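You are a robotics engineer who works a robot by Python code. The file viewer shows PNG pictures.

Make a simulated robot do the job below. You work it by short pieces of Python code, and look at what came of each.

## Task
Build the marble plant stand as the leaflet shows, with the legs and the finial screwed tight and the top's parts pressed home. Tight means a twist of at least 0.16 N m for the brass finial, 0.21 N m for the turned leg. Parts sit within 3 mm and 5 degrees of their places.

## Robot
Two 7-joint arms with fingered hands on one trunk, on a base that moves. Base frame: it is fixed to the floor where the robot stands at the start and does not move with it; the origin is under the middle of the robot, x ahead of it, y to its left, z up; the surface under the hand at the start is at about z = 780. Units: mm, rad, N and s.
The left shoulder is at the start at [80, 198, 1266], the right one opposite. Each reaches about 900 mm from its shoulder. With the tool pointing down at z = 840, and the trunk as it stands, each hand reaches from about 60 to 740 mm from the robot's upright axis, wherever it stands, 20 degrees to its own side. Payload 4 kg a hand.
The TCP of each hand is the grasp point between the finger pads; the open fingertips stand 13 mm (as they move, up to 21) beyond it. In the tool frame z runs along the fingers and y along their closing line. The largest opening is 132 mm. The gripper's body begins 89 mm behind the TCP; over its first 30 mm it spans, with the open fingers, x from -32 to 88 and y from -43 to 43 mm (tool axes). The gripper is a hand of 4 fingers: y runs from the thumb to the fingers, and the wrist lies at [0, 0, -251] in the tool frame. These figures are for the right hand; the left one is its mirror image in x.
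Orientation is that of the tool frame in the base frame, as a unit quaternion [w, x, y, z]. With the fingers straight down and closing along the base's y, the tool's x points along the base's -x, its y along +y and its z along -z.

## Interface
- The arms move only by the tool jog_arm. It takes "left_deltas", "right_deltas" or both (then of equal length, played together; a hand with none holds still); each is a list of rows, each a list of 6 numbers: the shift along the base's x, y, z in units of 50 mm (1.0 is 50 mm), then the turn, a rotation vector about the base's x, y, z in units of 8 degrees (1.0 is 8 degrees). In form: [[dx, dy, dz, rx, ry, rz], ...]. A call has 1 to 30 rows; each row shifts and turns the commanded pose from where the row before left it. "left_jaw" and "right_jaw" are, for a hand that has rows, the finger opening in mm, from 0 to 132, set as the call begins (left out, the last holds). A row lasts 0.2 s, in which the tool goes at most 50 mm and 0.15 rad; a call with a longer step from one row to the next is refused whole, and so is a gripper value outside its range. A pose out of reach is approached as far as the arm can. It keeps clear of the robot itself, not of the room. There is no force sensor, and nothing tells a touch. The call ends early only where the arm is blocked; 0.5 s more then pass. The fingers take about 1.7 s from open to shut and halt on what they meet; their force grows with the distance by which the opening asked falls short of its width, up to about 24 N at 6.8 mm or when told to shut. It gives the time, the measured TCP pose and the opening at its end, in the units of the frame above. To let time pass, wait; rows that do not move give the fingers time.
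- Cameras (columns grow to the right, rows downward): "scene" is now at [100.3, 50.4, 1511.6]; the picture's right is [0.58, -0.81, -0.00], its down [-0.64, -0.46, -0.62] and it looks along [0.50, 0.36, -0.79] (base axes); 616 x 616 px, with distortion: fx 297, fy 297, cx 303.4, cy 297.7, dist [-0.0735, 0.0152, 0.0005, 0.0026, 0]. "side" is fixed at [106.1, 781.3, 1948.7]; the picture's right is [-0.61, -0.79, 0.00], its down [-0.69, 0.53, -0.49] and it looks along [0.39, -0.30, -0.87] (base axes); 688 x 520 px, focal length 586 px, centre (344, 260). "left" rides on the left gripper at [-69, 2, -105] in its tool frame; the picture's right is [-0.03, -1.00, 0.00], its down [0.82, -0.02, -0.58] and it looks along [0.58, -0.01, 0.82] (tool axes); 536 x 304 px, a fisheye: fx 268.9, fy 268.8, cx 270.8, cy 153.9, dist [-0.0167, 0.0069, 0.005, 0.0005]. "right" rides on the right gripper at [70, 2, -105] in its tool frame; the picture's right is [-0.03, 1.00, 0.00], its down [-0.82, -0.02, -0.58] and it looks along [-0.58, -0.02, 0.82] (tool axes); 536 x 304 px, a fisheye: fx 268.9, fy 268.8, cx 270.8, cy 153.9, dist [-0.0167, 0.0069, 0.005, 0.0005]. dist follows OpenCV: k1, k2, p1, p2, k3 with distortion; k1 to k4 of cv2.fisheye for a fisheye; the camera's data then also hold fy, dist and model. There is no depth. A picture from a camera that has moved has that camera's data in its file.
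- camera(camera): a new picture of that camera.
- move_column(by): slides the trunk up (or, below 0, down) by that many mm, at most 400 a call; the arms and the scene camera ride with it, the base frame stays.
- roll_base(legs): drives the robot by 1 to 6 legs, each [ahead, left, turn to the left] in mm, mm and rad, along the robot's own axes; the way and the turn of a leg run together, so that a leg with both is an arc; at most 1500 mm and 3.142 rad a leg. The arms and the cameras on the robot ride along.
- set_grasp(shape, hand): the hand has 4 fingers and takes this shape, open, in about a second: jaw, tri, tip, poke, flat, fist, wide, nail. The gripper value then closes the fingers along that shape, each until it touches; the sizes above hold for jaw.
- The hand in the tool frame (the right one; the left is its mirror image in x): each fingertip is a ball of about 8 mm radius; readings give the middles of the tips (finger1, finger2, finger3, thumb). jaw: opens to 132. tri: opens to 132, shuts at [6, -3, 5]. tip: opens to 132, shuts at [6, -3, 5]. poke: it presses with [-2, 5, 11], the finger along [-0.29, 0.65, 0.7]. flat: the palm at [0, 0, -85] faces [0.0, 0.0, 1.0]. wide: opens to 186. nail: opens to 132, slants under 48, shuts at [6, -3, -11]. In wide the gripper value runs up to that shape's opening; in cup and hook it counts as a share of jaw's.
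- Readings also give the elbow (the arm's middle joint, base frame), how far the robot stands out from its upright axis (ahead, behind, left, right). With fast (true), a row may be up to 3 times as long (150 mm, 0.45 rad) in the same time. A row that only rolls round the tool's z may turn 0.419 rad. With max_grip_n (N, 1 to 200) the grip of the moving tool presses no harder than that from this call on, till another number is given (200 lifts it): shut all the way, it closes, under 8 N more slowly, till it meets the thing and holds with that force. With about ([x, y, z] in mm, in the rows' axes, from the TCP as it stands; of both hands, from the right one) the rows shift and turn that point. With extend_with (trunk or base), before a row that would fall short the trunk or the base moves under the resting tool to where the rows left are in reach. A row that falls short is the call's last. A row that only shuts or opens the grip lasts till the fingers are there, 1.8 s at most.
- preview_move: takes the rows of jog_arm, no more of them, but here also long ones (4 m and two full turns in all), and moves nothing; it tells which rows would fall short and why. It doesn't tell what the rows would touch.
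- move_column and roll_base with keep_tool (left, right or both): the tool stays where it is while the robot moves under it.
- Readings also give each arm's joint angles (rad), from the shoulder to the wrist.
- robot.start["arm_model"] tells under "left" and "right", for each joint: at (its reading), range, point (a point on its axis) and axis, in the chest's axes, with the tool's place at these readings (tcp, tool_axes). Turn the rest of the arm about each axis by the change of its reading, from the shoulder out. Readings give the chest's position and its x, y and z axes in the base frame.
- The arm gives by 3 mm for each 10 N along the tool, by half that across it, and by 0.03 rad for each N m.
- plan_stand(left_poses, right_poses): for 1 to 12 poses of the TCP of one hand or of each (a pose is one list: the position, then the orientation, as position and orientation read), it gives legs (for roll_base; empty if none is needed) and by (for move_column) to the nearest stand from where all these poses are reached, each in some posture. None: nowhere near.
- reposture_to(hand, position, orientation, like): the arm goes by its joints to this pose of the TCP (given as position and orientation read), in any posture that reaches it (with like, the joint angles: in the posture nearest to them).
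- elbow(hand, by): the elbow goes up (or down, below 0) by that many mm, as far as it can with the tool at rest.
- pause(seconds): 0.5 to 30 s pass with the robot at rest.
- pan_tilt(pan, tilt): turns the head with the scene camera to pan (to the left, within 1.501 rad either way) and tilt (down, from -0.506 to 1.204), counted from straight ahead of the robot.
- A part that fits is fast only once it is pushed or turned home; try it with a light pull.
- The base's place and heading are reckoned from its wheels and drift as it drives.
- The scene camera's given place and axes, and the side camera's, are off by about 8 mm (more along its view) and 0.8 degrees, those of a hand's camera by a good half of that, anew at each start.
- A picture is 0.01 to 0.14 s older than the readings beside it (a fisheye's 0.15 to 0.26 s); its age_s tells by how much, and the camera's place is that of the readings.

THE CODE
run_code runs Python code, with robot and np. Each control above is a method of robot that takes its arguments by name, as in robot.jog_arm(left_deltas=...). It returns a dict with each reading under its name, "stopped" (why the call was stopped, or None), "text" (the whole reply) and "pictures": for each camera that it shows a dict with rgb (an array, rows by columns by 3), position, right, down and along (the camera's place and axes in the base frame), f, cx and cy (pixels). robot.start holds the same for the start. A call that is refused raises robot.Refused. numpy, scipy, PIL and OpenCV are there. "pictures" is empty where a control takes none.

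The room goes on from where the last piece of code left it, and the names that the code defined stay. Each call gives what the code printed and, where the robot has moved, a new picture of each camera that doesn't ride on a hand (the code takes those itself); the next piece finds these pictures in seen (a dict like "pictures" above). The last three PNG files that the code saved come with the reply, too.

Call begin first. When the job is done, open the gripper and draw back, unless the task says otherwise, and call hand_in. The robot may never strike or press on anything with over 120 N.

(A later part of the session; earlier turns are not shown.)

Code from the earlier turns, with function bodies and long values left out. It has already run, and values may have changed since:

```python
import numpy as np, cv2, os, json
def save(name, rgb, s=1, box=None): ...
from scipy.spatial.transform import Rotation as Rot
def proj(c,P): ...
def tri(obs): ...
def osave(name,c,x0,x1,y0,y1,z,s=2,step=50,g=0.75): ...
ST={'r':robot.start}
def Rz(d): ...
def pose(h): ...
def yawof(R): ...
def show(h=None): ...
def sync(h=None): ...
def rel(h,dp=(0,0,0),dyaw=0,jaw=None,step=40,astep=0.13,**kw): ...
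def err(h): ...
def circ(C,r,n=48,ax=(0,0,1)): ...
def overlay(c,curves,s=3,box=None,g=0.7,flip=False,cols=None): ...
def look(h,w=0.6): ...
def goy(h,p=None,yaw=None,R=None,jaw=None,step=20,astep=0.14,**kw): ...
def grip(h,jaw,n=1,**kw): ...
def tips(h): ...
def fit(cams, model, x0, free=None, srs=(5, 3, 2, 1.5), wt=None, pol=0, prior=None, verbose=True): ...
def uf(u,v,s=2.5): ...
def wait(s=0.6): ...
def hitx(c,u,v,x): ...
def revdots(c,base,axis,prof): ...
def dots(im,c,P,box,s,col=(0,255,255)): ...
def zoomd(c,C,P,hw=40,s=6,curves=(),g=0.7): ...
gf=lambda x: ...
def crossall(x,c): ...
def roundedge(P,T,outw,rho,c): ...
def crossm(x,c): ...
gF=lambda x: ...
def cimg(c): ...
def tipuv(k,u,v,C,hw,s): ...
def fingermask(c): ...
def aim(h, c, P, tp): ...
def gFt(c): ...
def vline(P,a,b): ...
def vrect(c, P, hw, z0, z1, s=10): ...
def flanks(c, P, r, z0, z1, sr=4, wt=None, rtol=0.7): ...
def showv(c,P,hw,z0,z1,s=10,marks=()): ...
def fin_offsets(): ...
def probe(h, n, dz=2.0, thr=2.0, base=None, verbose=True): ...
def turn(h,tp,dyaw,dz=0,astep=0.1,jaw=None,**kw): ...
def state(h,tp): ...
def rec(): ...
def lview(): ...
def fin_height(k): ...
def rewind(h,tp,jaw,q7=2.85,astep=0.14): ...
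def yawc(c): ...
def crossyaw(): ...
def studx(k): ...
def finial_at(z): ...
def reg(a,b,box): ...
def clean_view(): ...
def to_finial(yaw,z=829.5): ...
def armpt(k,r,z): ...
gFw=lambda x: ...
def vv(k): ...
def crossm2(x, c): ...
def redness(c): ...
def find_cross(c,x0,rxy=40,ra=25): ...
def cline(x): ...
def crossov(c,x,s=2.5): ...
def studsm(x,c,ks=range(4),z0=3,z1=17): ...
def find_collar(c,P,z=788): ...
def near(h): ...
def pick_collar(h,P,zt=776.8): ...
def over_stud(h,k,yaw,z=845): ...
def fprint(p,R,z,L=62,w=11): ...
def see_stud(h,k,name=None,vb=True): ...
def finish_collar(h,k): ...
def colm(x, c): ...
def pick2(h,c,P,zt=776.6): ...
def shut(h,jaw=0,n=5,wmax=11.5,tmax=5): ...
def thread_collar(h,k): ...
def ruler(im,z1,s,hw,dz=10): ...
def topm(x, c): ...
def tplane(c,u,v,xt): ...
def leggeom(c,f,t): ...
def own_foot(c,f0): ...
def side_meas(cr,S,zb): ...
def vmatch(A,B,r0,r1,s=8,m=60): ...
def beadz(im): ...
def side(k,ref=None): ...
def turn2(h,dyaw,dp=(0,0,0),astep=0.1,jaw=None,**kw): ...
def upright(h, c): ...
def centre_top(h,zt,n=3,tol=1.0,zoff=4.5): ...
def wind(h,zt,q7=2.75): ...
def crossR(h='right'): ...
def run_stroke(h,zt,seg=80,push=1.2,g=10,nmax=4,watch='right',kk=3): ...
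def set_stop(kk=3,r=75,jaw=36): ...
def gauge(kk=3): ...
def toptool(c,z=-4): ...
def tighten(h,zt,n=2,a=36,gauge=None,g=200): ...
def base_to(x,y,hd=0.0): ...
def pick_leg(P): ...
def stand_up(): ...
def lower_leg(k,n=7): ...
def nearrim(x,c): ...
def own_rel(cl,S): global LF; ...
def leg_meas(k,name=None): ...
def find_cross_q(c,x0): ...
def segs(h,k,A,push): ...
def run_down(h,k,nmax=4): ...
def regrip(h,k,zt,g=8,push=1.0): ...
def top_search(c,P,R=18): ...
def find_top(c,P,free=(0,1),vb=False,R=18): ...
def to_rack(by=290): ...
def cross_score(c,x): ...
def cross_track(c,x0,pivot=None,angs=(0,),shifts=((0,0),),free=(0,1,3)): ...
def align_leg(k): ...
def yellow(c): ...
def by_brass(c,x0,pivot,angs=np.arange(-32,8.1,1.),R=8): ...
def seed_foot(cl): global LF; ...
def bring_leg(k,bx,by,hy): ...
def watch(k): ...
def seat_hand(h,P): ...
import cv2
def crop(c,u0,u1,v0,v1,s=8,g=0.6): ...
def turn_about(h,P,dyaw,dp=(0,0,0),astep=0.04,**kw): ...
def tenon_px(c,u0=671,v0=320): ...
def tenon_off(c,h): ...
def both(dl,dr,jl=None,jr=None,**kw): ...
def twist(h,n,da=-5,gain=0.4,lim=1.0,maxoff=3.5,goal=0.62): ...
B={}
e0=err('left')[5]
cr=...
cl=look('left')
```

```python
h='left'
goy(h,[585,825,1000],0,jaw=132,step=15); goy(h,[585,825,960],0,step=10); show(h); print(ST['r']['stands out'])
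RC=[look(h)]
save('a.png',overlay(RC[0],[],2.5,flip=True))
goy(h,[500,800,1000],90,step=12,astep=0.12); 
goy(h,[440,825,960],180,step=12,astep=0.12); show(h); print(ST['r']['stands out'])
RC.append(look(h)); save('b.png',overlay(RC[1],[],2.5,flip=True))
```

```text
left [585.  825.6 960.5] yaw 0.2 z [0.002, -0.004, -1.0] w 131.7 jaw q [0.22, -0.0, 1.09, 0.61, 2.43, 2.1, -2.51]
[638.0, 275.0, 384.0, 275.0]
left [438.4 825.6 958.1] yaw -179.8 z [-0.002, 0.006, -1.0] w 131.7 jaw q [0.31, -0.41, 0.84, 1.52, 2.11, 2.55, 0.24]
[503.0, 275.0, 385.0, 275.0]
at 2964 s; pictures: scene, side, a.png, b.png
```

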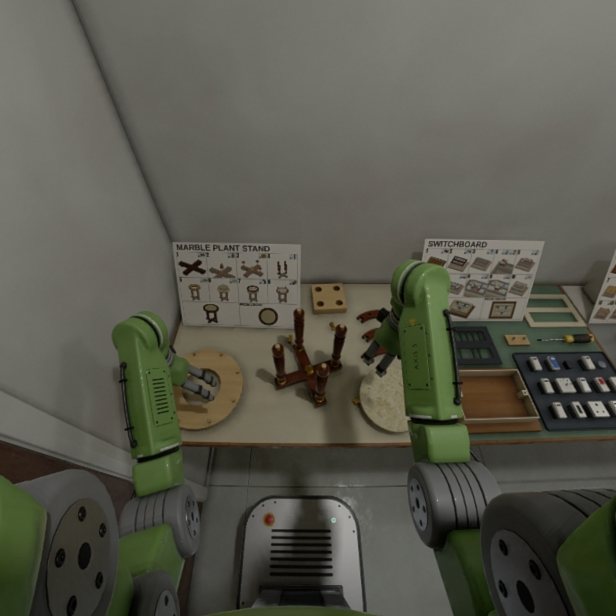

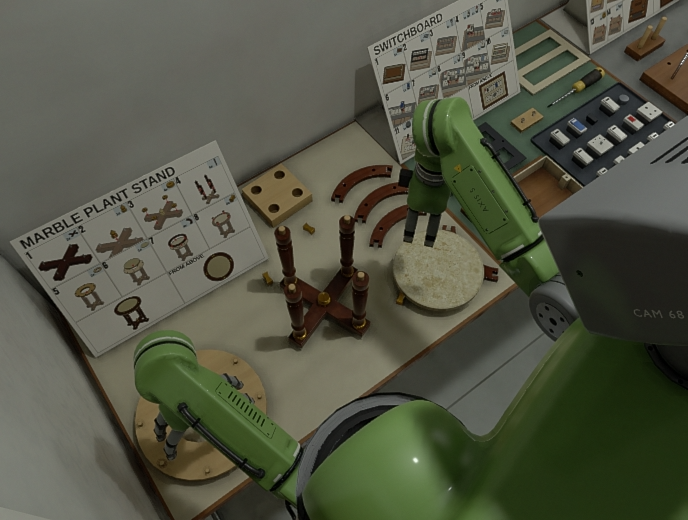

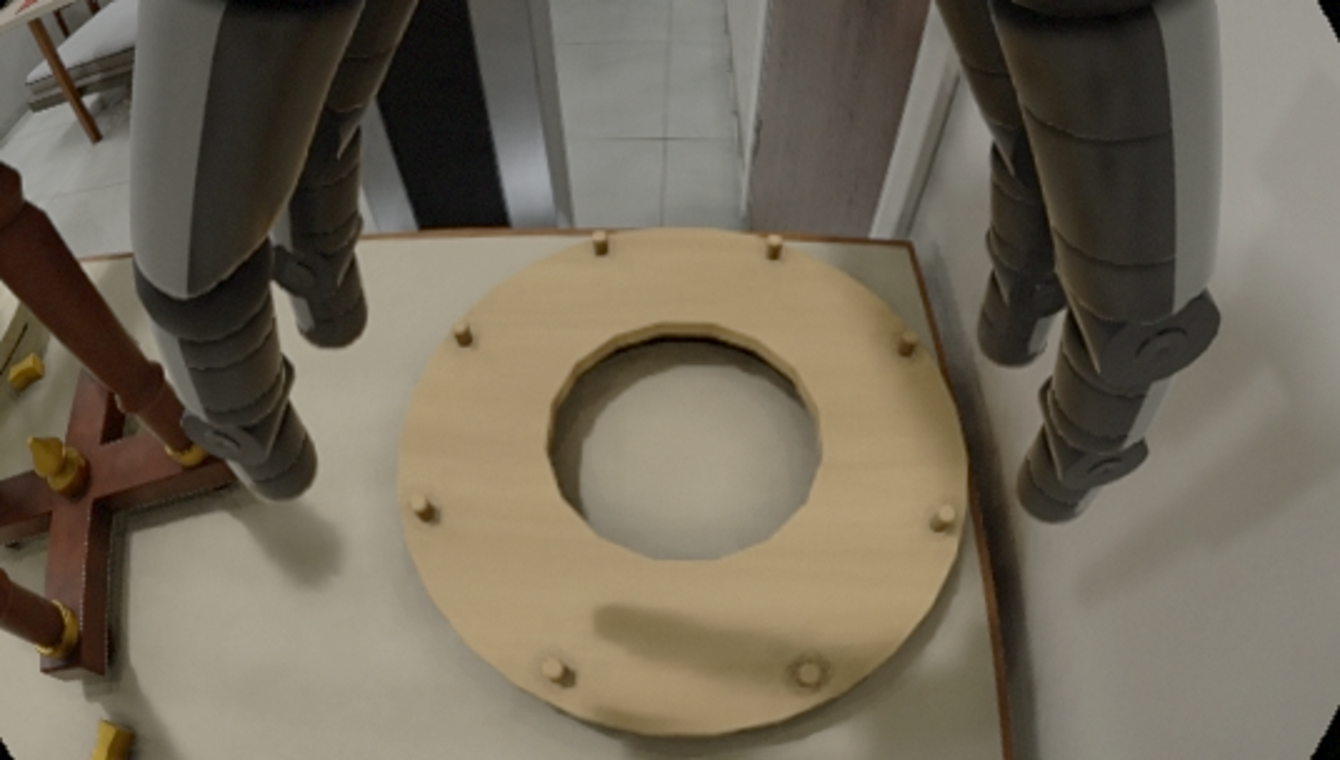

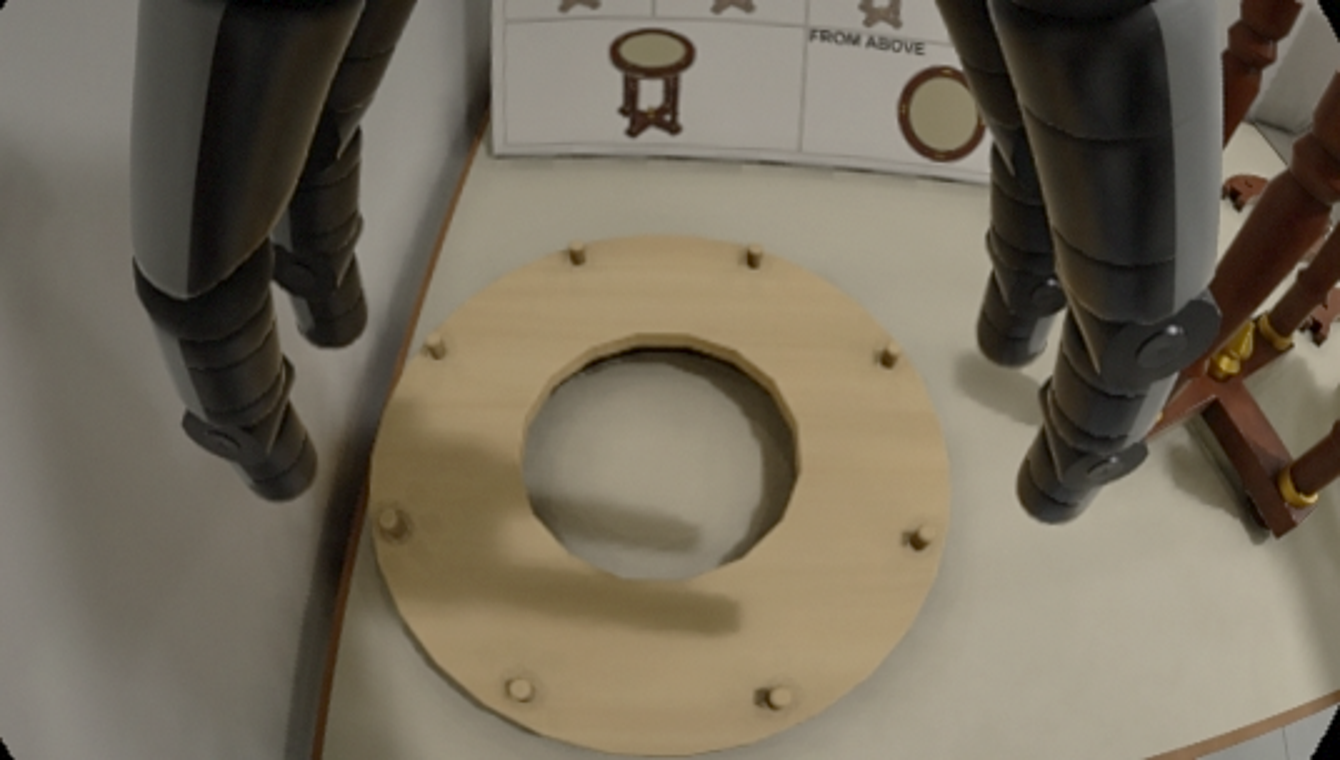

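```python
pa=[(808,672),(946,517),(908,339),(774,241),(600,237),(461,329),(418,502),(551,668)]
pb=[(576,248),(434,342),(389,518),(520,688),(779,697),(924,536),(890,350),(754,251)]
D=[]
for a,b in zip(pa,pb):
    P,e=tri([(RC[0],*uf(*a)),(RC[1],*uf(*b))]); D.append(P); print(P,np.round(e,2))
D=np.array(D); C=D.mean(0); v=D-C
print(C,np.hypot(v[:,0],v[:,1]),np.degrees(np.arctan2(v[:,1],v[:,0])))
def cm(C,r,n=96):
    t=np.linspace(0,2*np.pi,n,endpoint=False)[:,None]; e=np.hstack([np.cos(t),np.sin(t),0*t]); return np.array(C)+r*e, np.hstack([-np.sin(t),np.cos(t),0*t])
def ringm(x,c):
    P1,T1=cm(x[:3],x[3]); P2,T2=cm(x[:3],x[4],64)
    cp=np.array(c['position'])
    k1=((P1-x[:3])@(cp-x[:3]))<0.5*x[3]*np.linalg.norm((cp-x[:3])[:2])*2
    return np.vstack([P1,P2]),np.vstack([T1,T2])
xr=fit(RC,ringm,[C[0],C[1],805,130,60])
save('a.png',overlay(RC[0],[circ(xr[:3],xr[3]),circ(xr[:3],xr[4])]+[circ(p,4,12) for p in D],2.5,flip=True))
osave('b.png',RC[0],360,650,685,975,xr[2],3)
osave('c.png',RC[1],360,650,685,975,xr[2],3)
```

```text
[612.43 875.09 819.56] [0.53 0.53]
[552.14 936.66 818.31] [0.26 0.26]
[462.15 935.31 820.39] [0.98 0.98]
[400.91 874.52 820.89] [0.35 0.35]
[400.89 785.2  820.56] [0.48 0.48]
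[461.61 724.11 818.54] [0.64 0.64]
[551.88 724.72 820.22] [1.3 1.3]
[612.97 785.02 819.34] [0.87 0.87]
[506.87 830.08 819.73] [114.76 115.8  114.34 114.9  115.09 115.23 114.57 115.27] [  23.09   66.99  113.03  157.25 -157.05 -113.13  -66.87  -23.01]
fit [507.02 830.   809.55 126.64  59.33] n 317 med px 0.15
at 2964 s; pictures: a.png, b.png, c.png
```

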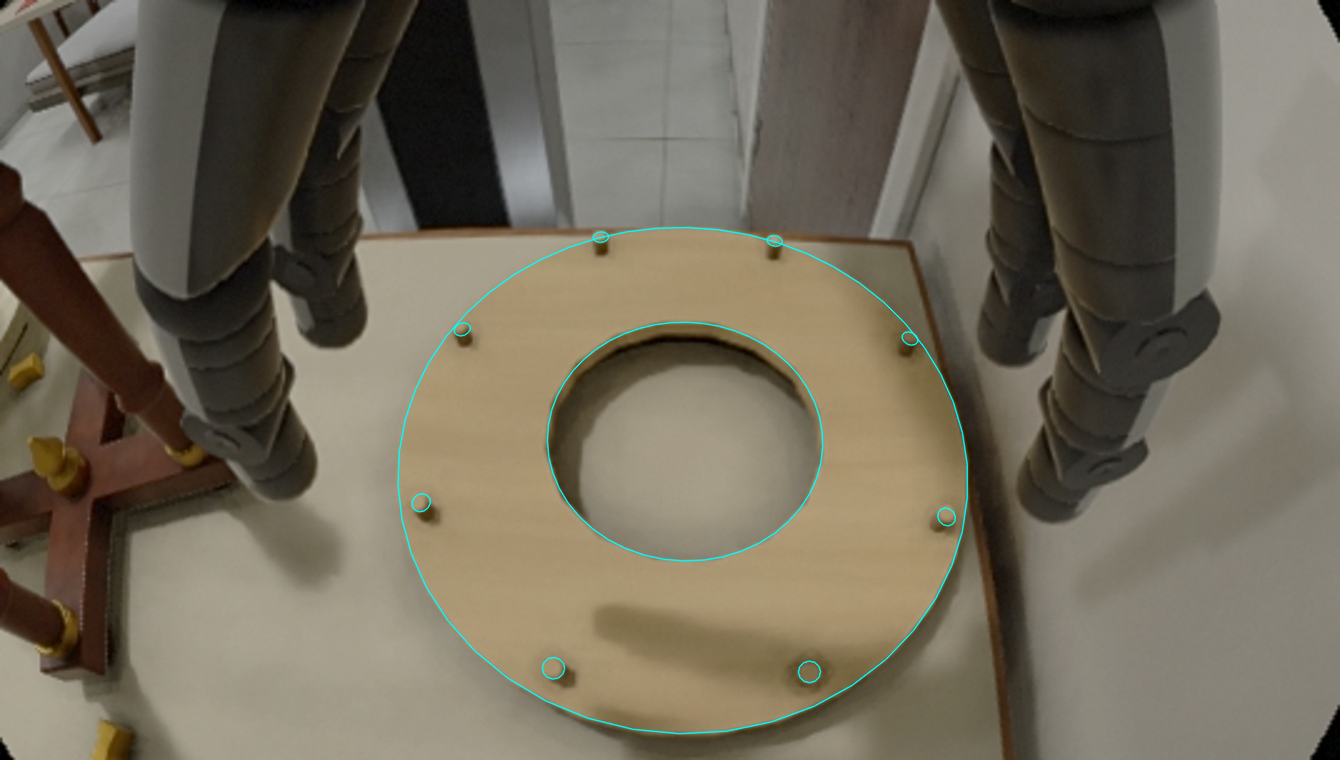

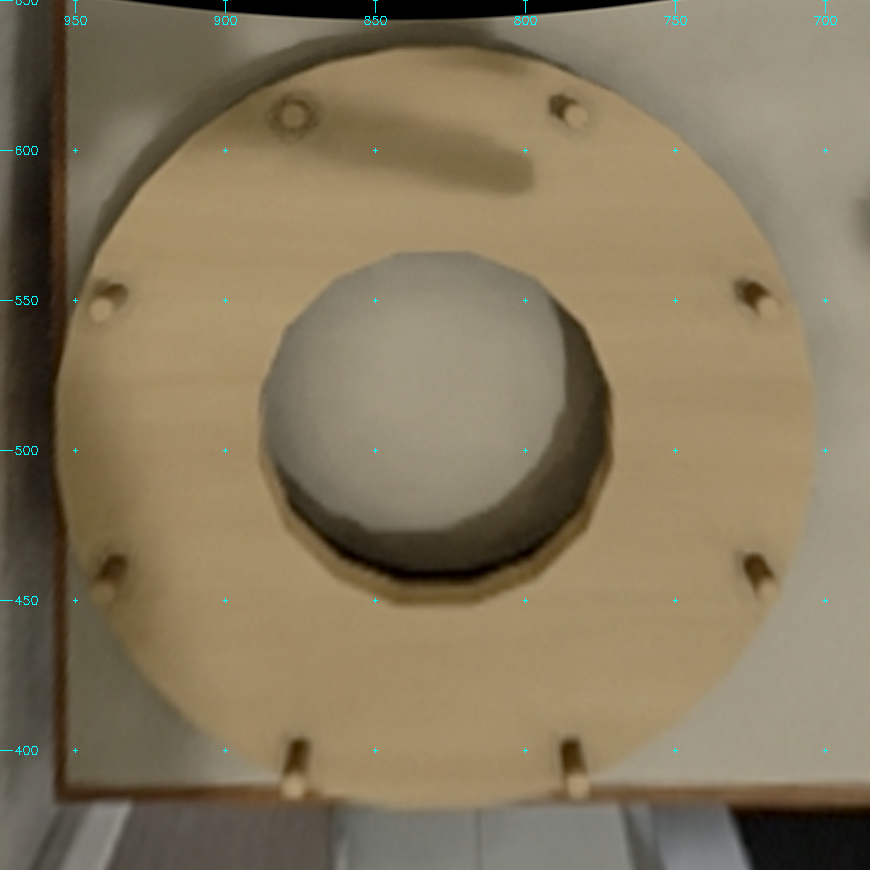

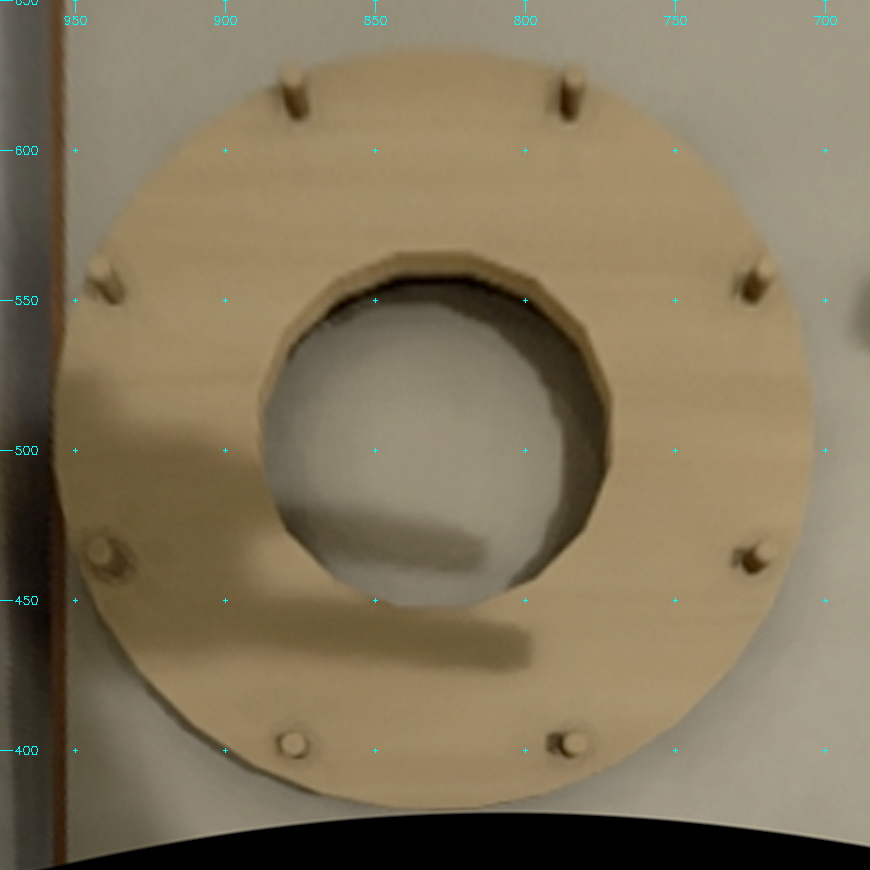

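```python
h='right'
goy(h,[600,240,1020],0,jaw=132,step=15); goy(h,[620,232,900],0,step=10); show(h)
AC=[look(h)]; save('a.png',overlay(AC[0],[],2.5,flip=True))
goy(h,[640,235,920],90,step=10,astep=0.12); goy(h,[645,200,900],90,step=10); show(h)
AC.append(look(h)); save('b.png',overlay(AC[1],[],2.5,flip=True))
osave('c.png',AC[0],590,760,130,330,793,5,step=20)
```

```text
right [619.3 231.2 899.2] yaw 0.2 z [-0.002, -0.004, -1.0] w 131.9 jaw q [0.19, 0.3, 0.54, 0.77, 2.5, 1.96, 0.74]
right [643.1 199.4 898.9] yaw 90.2 z [-0.001, 0.01, -1.0] w 131.9 jaw q [0.24, 0.46, 0.52, 0.52, 2.58, 1.81, -0.81]
at 2976 s; pictures: scene, side, a.png, b.png, c.png
```

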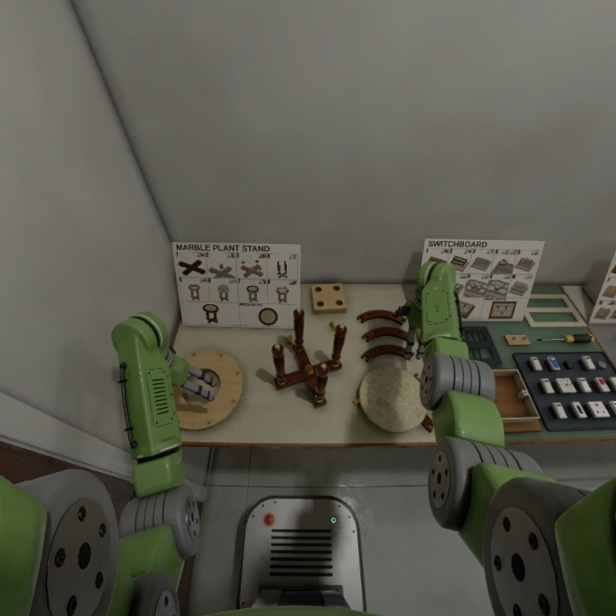

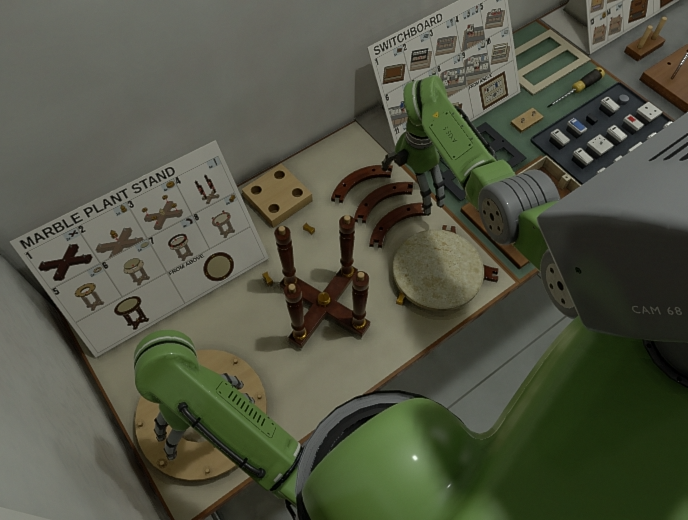

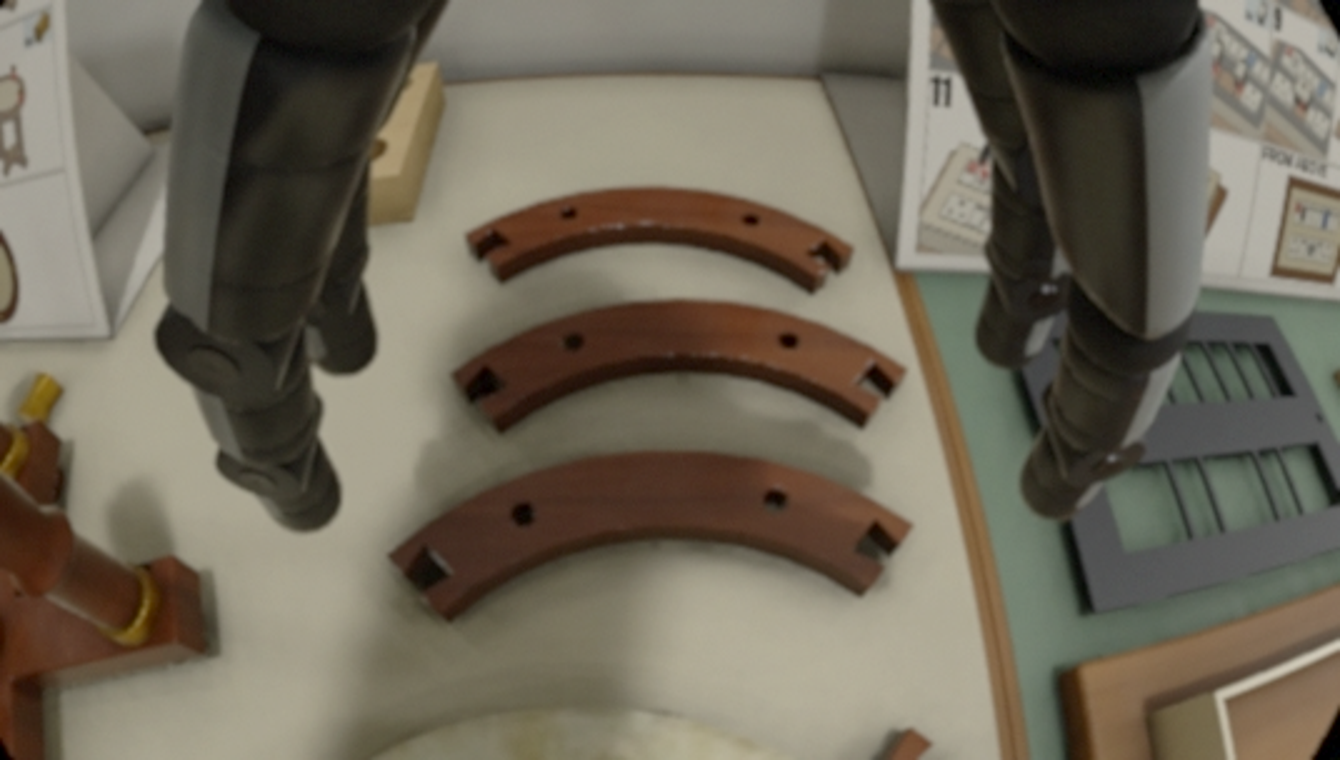

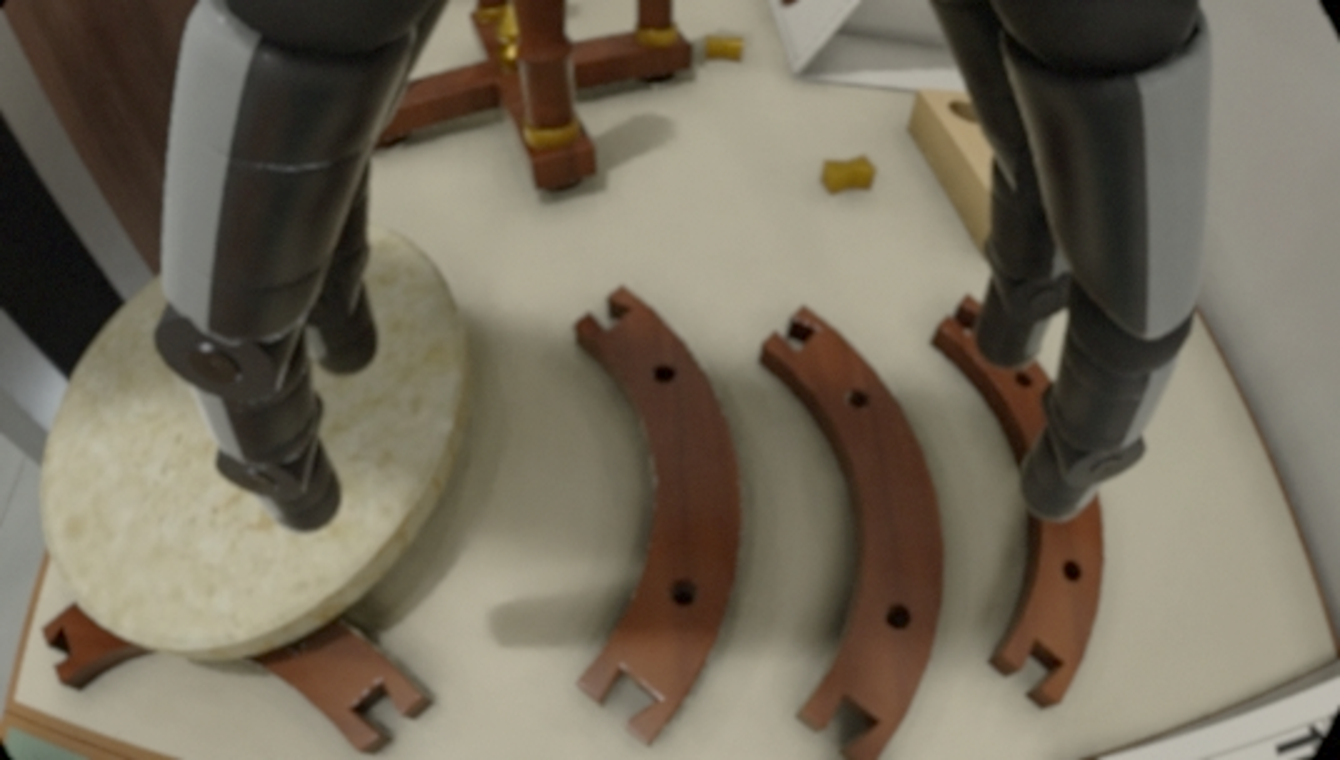

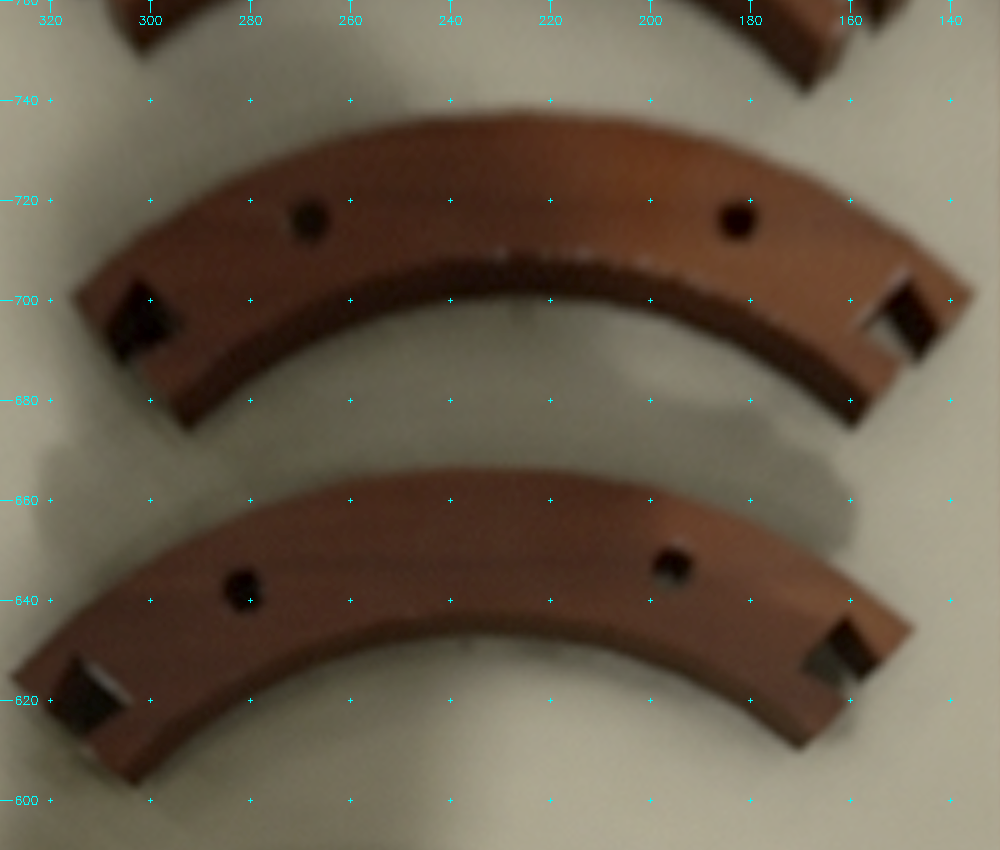

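```python
Hh=[]
for a,b in [((523,513),(665,374)),((776,499),(683,592)),((573,342),(858,399)),((789,341),(899,616))]:
    P,e=tri([(AC[0],*uf(*a)),(AC[1],*uf(*b))]); Hh.append(P); print(P,np.round(e,2))
print(np.linalg.norm(Hh[0]-Hh[1]),np.linalg.norm(Hh[2]-Hh[3]))
# arc model: x=[cx,cy,ztop,yaw(deg of the arc's middle),ri,ro,half angle,hole angle,hole r, rx, ry]
def arc_local(ri=100.8,ro=129.3,ha=44.8,hang=22.,hr=115.,nw=(5,7.2,14.3)):
    P=[];T=[]
    for r in (ri,ro):
        t=np.radians(np.linspace(-ha+1.5,ha-1.5,40)); P.append(np.stack([r*np.cos(t),r*np.sin(t),0*t],1)); T.append(np.stack([-np.sin(t),np.cos(t),0*t],1))
    for s in (-1,1):
        a=np.radians(s*hang); p,t=cm([hr*np.cos(a),hr*np.sin(a),0],4.3,16); P.append(p);T.append(t)
        a=np.radians(s*ha); e=np.array([np.cos(a),np.sin(a),0])
        rr=np.r_[np.linspace(ri+2,hr-nw[0]-2,3),np.linspace(hr+nw[0]+2,ro-2,3)]; P.append(rr[:,None]*e); T.append(np.tile(e,(6,1)))
    return np.vstack(P),np.vstack(T)
def arcm(x,c):
    P,T=arc_local(*x[4:9]); R=Rz(x[3]); return P@R.T+x[:3],T@R.T
def arc0(Ha,Hb,side=+1):
    m=(Ha+Hb)/2; d=(Ha-Hb); d[2]=0; d/=np.linalg.norm(d); n=np.array([d[1],-d[0],0])*side
    return [*(m-n*115*np.cos(np.radians(22))),np.degrees(np.arctan2(n[1],n[0])),100.8,129.3,44.8,22,115]
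XA=[]
for k in (0,2):
    x=fit(AC,arcm,arc0(Hh[k],Hh[k+1]),srs=(3,2,1.5)); XA.append(x)
def pts_ov(c,Ps,s=2.5,flip=True,col=(0,255,255)):
    im=cv2.resize(np.ascontiguousarray(c['rgb']),None,fx=s,fy=s,interpolation=cv2.INTER_CUBIC)
    for P in Ps:
        for u,v in proj(c,P):
            if np.isfinite(u) and abs(u)<5000 and abs(v)<5000: cv2.circle(im,(int(round((u+.5)*s-.5)),int(round((v+.5)*s-.5))),1,col,-1)
    return im[::-1,::-1].copy() if flip else im
save('a.png',pts_ov(AC[0],[arcm(x,0)[0] for x in XA])); save('b.png',pts_ov(AC[1],[arcm(x,0)[0] for x in XA]))
```

```text
[642.28 281.35 792.9 ] [0.12 0.12]
[646.14 195.51 794.32] [0.09 0.09]
[715.43 268.2  793.29] [0.13 0.13]
[715.4  182.7  793.77] [0.32 0.32]
85.94085604658095 85.50505646082327
fit [537.85 232.7  792.82   3.02 100.   129.19  44.78  21.88 114.71] n 246 med px 0.16
fit [609.37 225.47 792.97  -0.08  99.63 128.89  44.86  21.81 114.64] n 250 med px 0.15
at 2976 s; pictures: a.png, b.png
```

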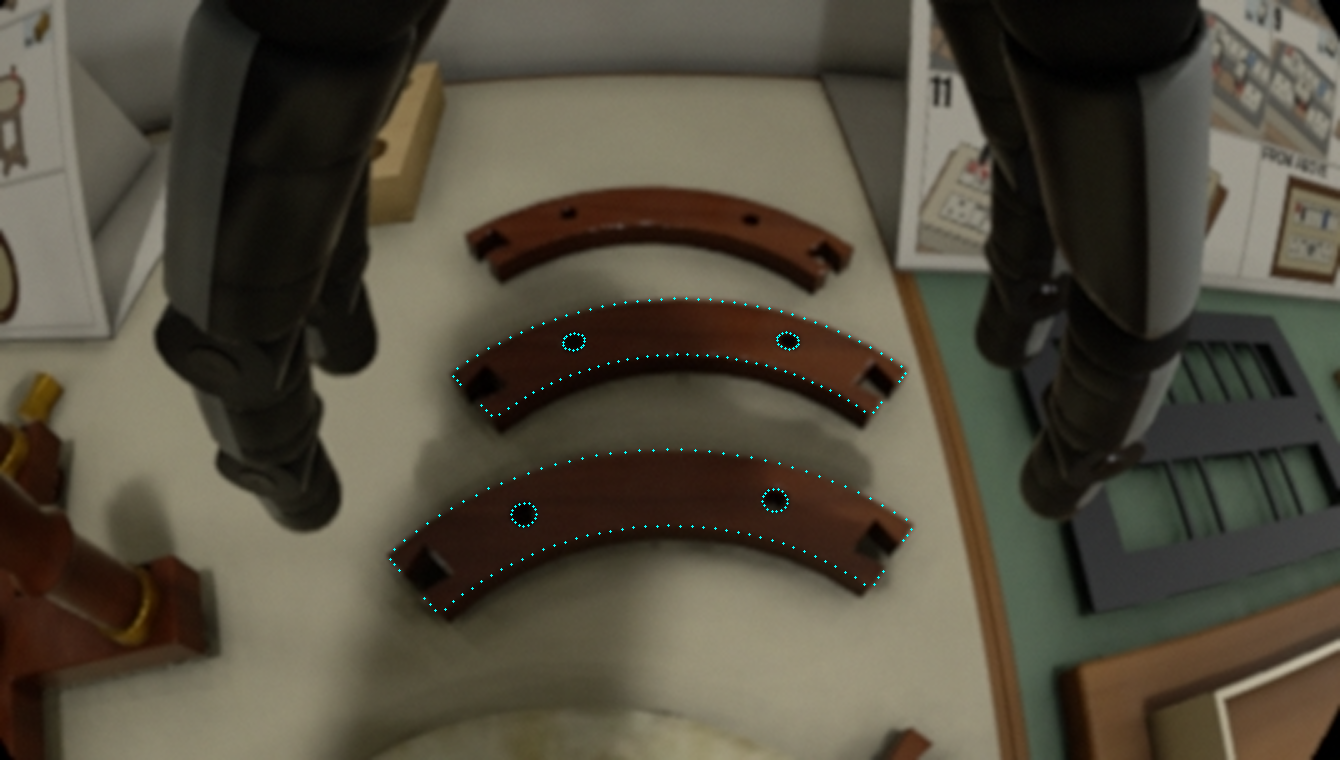

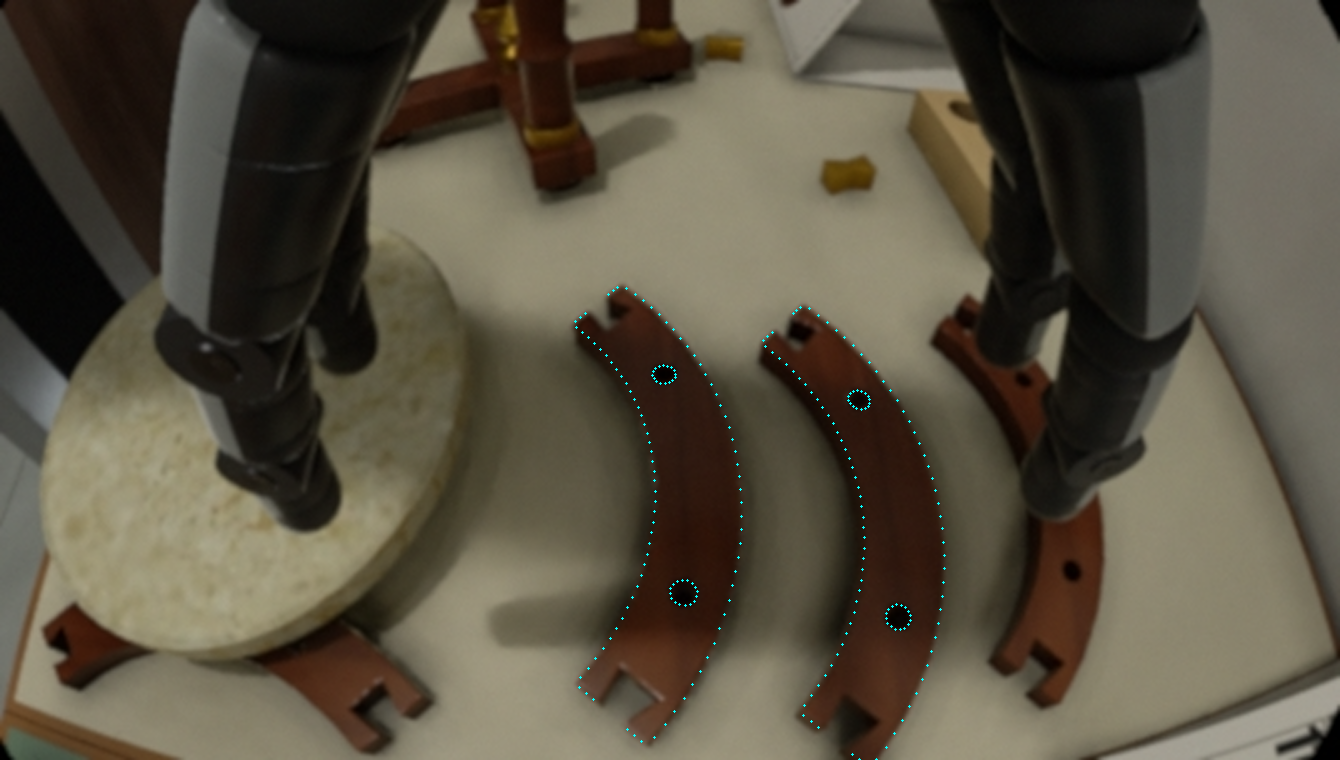

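```python
goy('right',[560,230,1050],40,jaw=60,step=15)
h='left'
goy(h,[520,825,960],120,jaw=92,step=12,astep=0.12); goy(h,[597.7,830,880],90,step=10); wait(0.3); show(h); print(ST['r']['stands out'])
RING=dict(R=126.6,r=59.3,rd=115.,hd=10.)
def ring_local():
    P1,T1=cm([0,0,0],126.6,120)
    # inner 16-gon, flats on the axes
    P2=[];T2=[]
    for k in range(16):
        a=np.radians(22.5*k); e=np.array([np.cos(a),np.sin(a),0]); t=np.array([-np.sin(a),np.cos(a),0])
        for s in (-7,-2.5,2.5,7): P2.append(59.0*e+s*t); T2.append(t)
    return np.vstack([P1,P2]),np.vstack([T1,T2])
DANG=np.array([23,67,113,157,203,247,293,337.])
def RR(x): return Rot.from_rotvec(np.radians([x[4],x[5],0])).as_matrix()@Rz(x[3])
def dowels(x,z=10.): 
    a=np.radians(DANG); return np.stack([115*np.cos(a),115*np.sin(a),z+0*a],1)@RR(x).T+x[:3]
def ringm(x,c):
    # x=[cx,cy,ztop,yaw,rx,ry]; outer and inner top edge; dowel flanks
    P,T=ring_local(); R=RR(x); P=P@R.T+x[:3]; T=T@R.T; Ps=[P];Ts=[T]; cp=np.array(c['position']); n=R[:,2]
    for d in dowels(x,0):
        v=cp-d; v=v-n*(v@n); 
        if np.linalg.norm(v)<0.35*abs((cp-d)@n): 
            p,t=cm([0,0,10.],3.6,12); Ps.append(p@R.T+d); Ts.append(t@R.T); continue
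        w=np.cross(n,v); w/=np.linalg.norm(w)
        for s in (-1,1):
            for z in (1,2.5,4,5.5,7,8.5): Ps.append([d+s*3.9*w+z*n]); Ts.append([n])
    return np.vstack(Ps),np.vstack(Ts)
XR=np.array([507,830,809.5,0,0,0.])
c=look(h); x=fit([c],ringm,XR,free=[0,1,2,3]); save('a.png',pts_ov(c,[ringm(x,c)[0]]))
```

```text
left [596.2 830.  878.8] yaw 89.8 z [-0.001, 0.001, -1.0] w 92.8 jaw q [0.22, 0.22, 0.54, 0.84, 2.51, 1.94, -0.85]
[630.0, 275.0, 399.0, 366.0]
fit [507.4  831.43 809.76   0.1    0.     0.  ] n 181 med px 0.17
at 2985 s; pictures: scene, side, a.png
```

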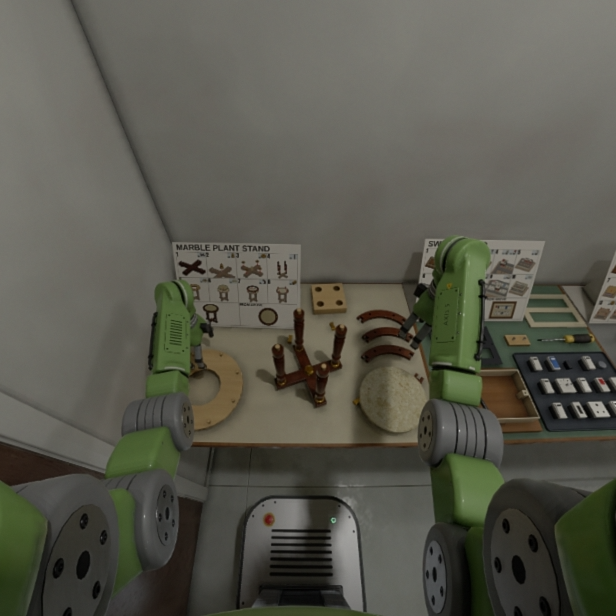

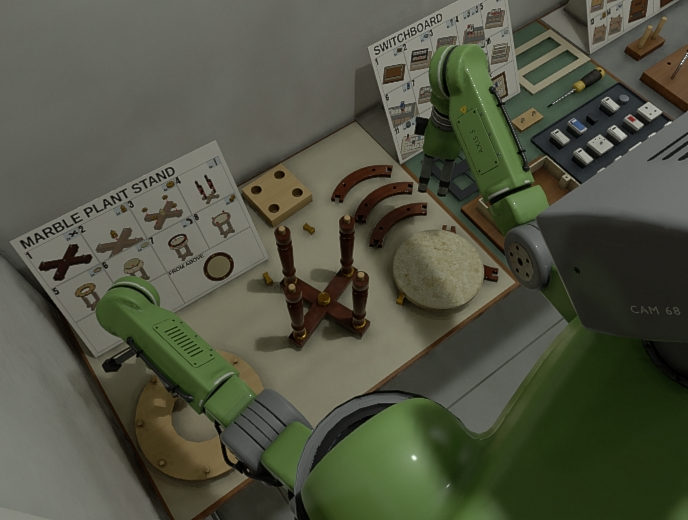

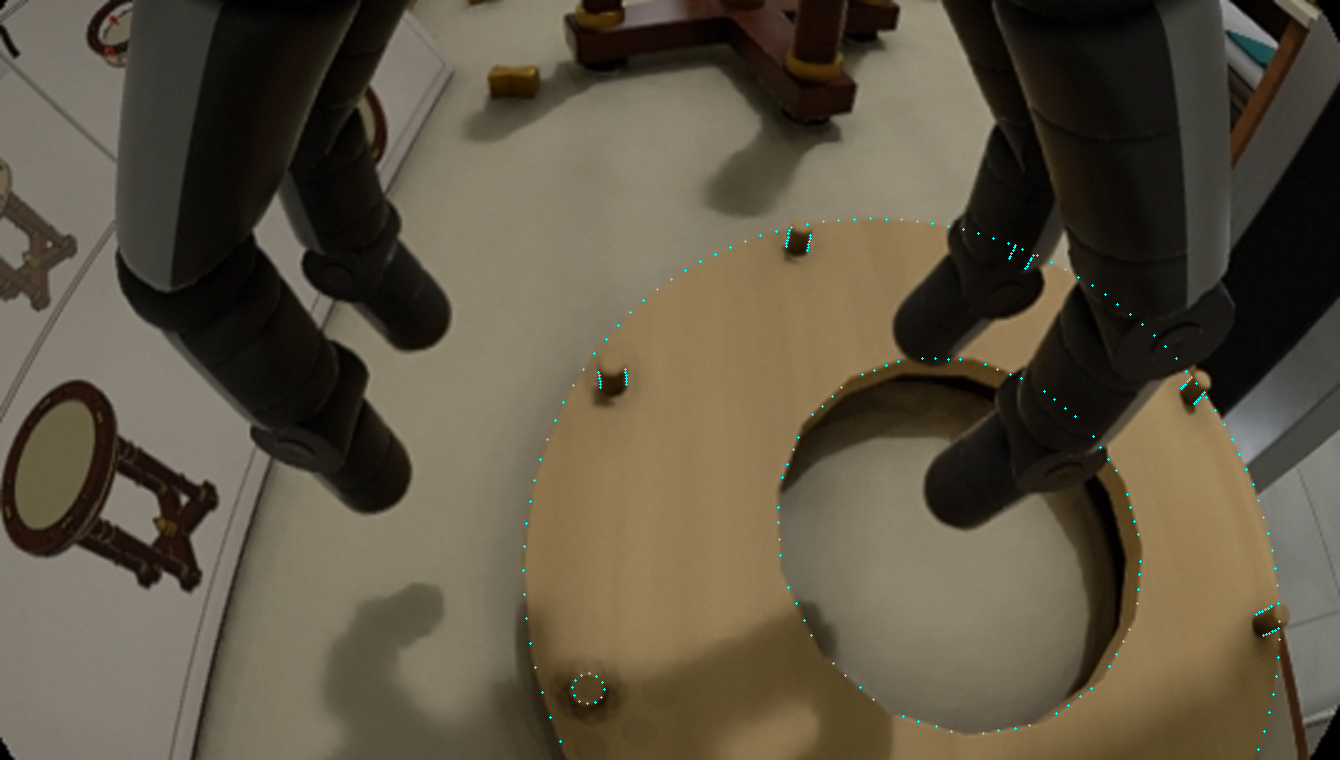

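```python
XR=x.copy()
def to(h,P,step=5,c=None):
    c=c or look(h); d=np.array(P,float)-c['kp']; rel(h,d,step=step); return d
to(h,[XR[0]+90.7,XR[1],835],step=8,c=c)
c=look(h); XR=fit([c],ringm,XR,free=[0,1,2,3]); to(h,[XR[0]+90.7,XR[1],XR[2]-1.0],step=4,c=c)
c=look(h); XR=fit([c],ringm,XR,free=[0,1,2,3]); print(c['kp'],c['kp']-XR[:3],err(h),tips(h))
x2=XR.copy(); x2[2]-=10
save('a.png',pts_ov(c,[ringm(XR,c)[0],ringm(x2,c)[0][120:184]]))
```

```text
fit [507.32 830.64 810.06   0.01   0.     0.  ] n 151 med px 0.19
fit [507.3  830.23 810.09  -0.     0.     0.  ] n 143 med px 0.17
[598.04 829.65 808.95] [90.74 -0.57 -1.13] [-1.61 -1.38 -1.33  0.08  0.08 -0.16] [[-17.5  53.9   4.8]
 [ 17.5  53.6   4.8]
 [ 18.2 -53.9   4.9]
 [-19.8 -53.8   5.8]]
at 2990 s; pictures: scene, side, a.png
```

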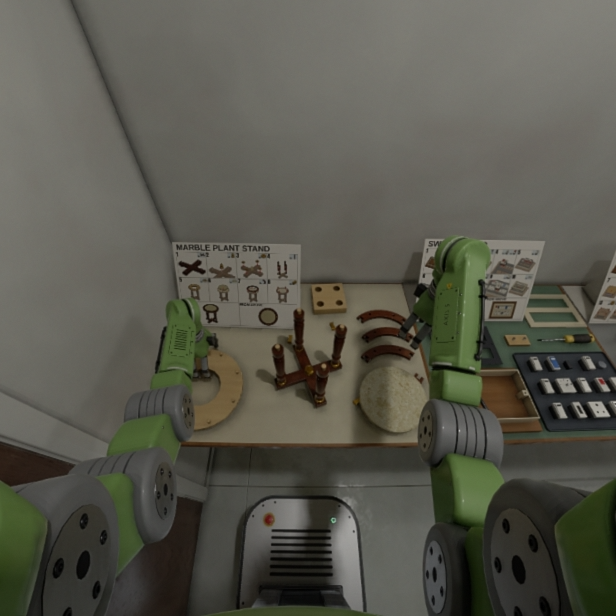

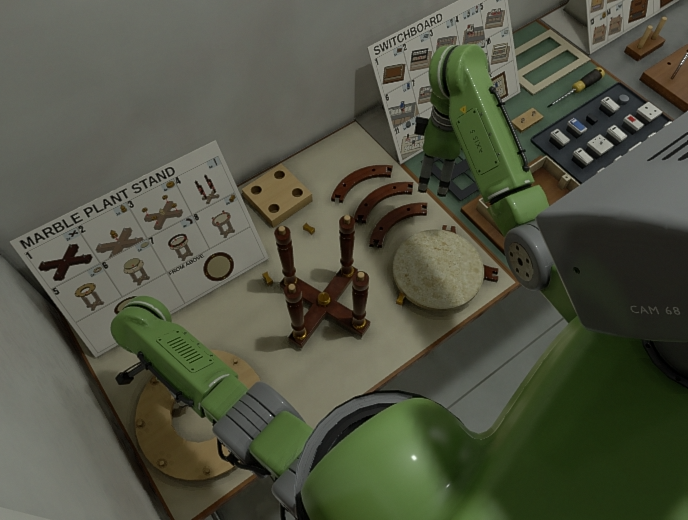

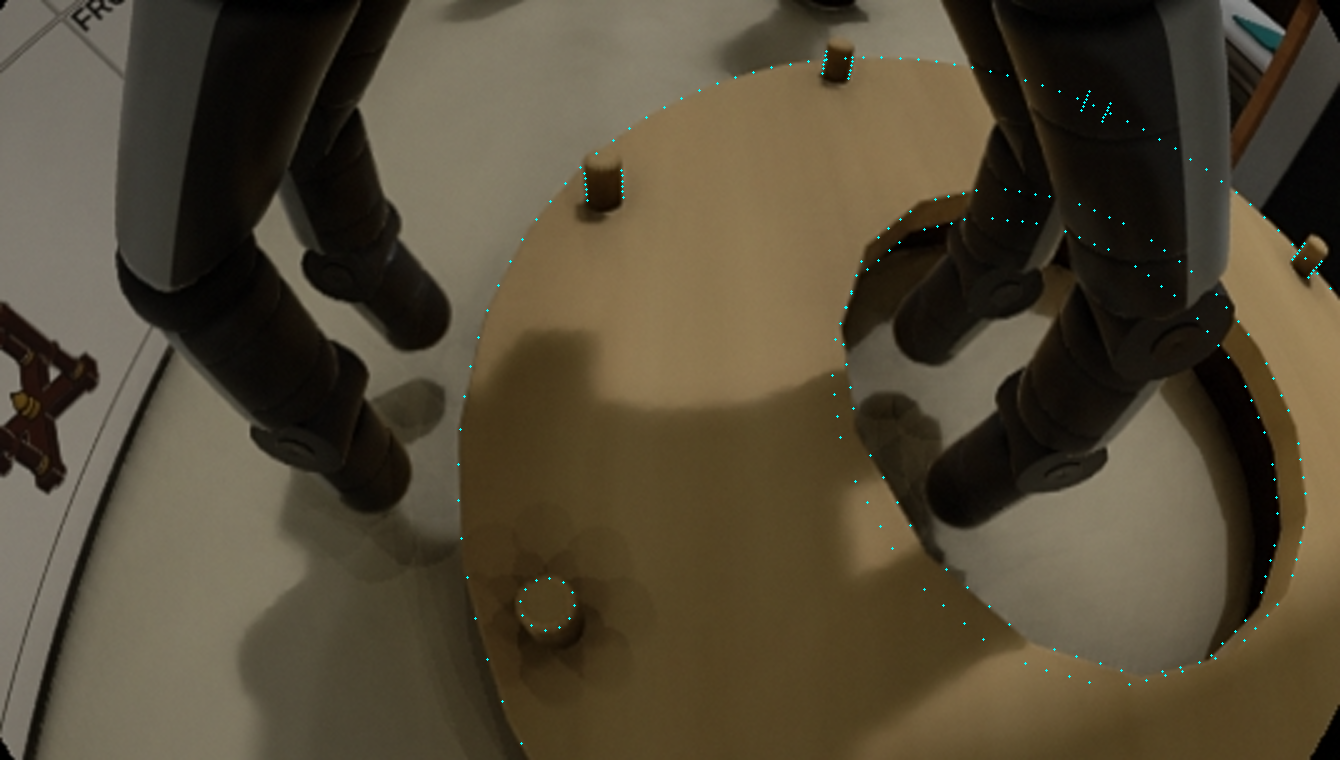

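```python
grip(h,0,max_grip_n=10); wait(1.0); print(ST['r']['left_width']); grip(h,0,max_grip_n=200); wait(0.8); print(ST['r']['left_width'],np.round(tips(h),1).tolist())
c=look(h); XR=fit([c],ringm,XR); print(c['kp']-XR[:3])
for dz in (5,5,8):
    rel(h,[0,0,dz],step=2.5); c=look(h); x0=XR.copy(); x0[2]+=dz*0.6; XR=fit([c],ringm,x0,srs=(7,5,3,2,1.5)); print(c['kp']-XR[:3],err(h),np.round(tips(h),1).tolist())
save('a.png',pts_ov(c,[ringm(XR,c)[0]]))
```

```text
64.0
62.5 [[-18.0, 40.0, 5.5], [17.6, 39.7, 4.9], [17.6, -39.0, 5.1], [-19.6, -38.7, 4.8]]
fit [507.72 831.2  809.91   0.    -0.02   0.14] n 131 med px 0.14
[90.71 -0.69 -1.8 ]
fit [508.76 830.78 812.08   0.1   -0.03  -1.01] n 130 med px 0.13
[90.77 -0.47  0.16] [-1.01 -1.58 -3.03  0.08 -0.57 -0.08] [[-18.0, 40.0, 5.5], [17.6, 39.7, 4.9], [17.6, -39.0, 5.1], [-19.6, -38.7, 4.8]]
fit [508.87 830.83 817.84   0.13  -0.03  -1.05] n 127 med px 0.14
[90.87 -0.5   0.27] [-0.51 -1.68 -1.63 -0.08 -0.24  0.  ] [[-18.0, 40.0, 5.5], [17.6, 39.7, 4.9], [17.6, -39.0, 5.1], [-19.6, -38.7, 4.8]]
fit [508.73 829.99 826.79   0.09  -0.    -1.05] n 127 med px 0.16
[90.87 -0.61  0.33] [-0.41 -2.98 -0.63 -0.08 -0.24  0.  ] [[-18.0, 40.0, 5.5], [17.6, 39.7, 4.9], [17.6, -39.0, 5.1], [-19.6, -38.7, 4.8]]
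at 2999 s; pictures: scene, side, a.png
```

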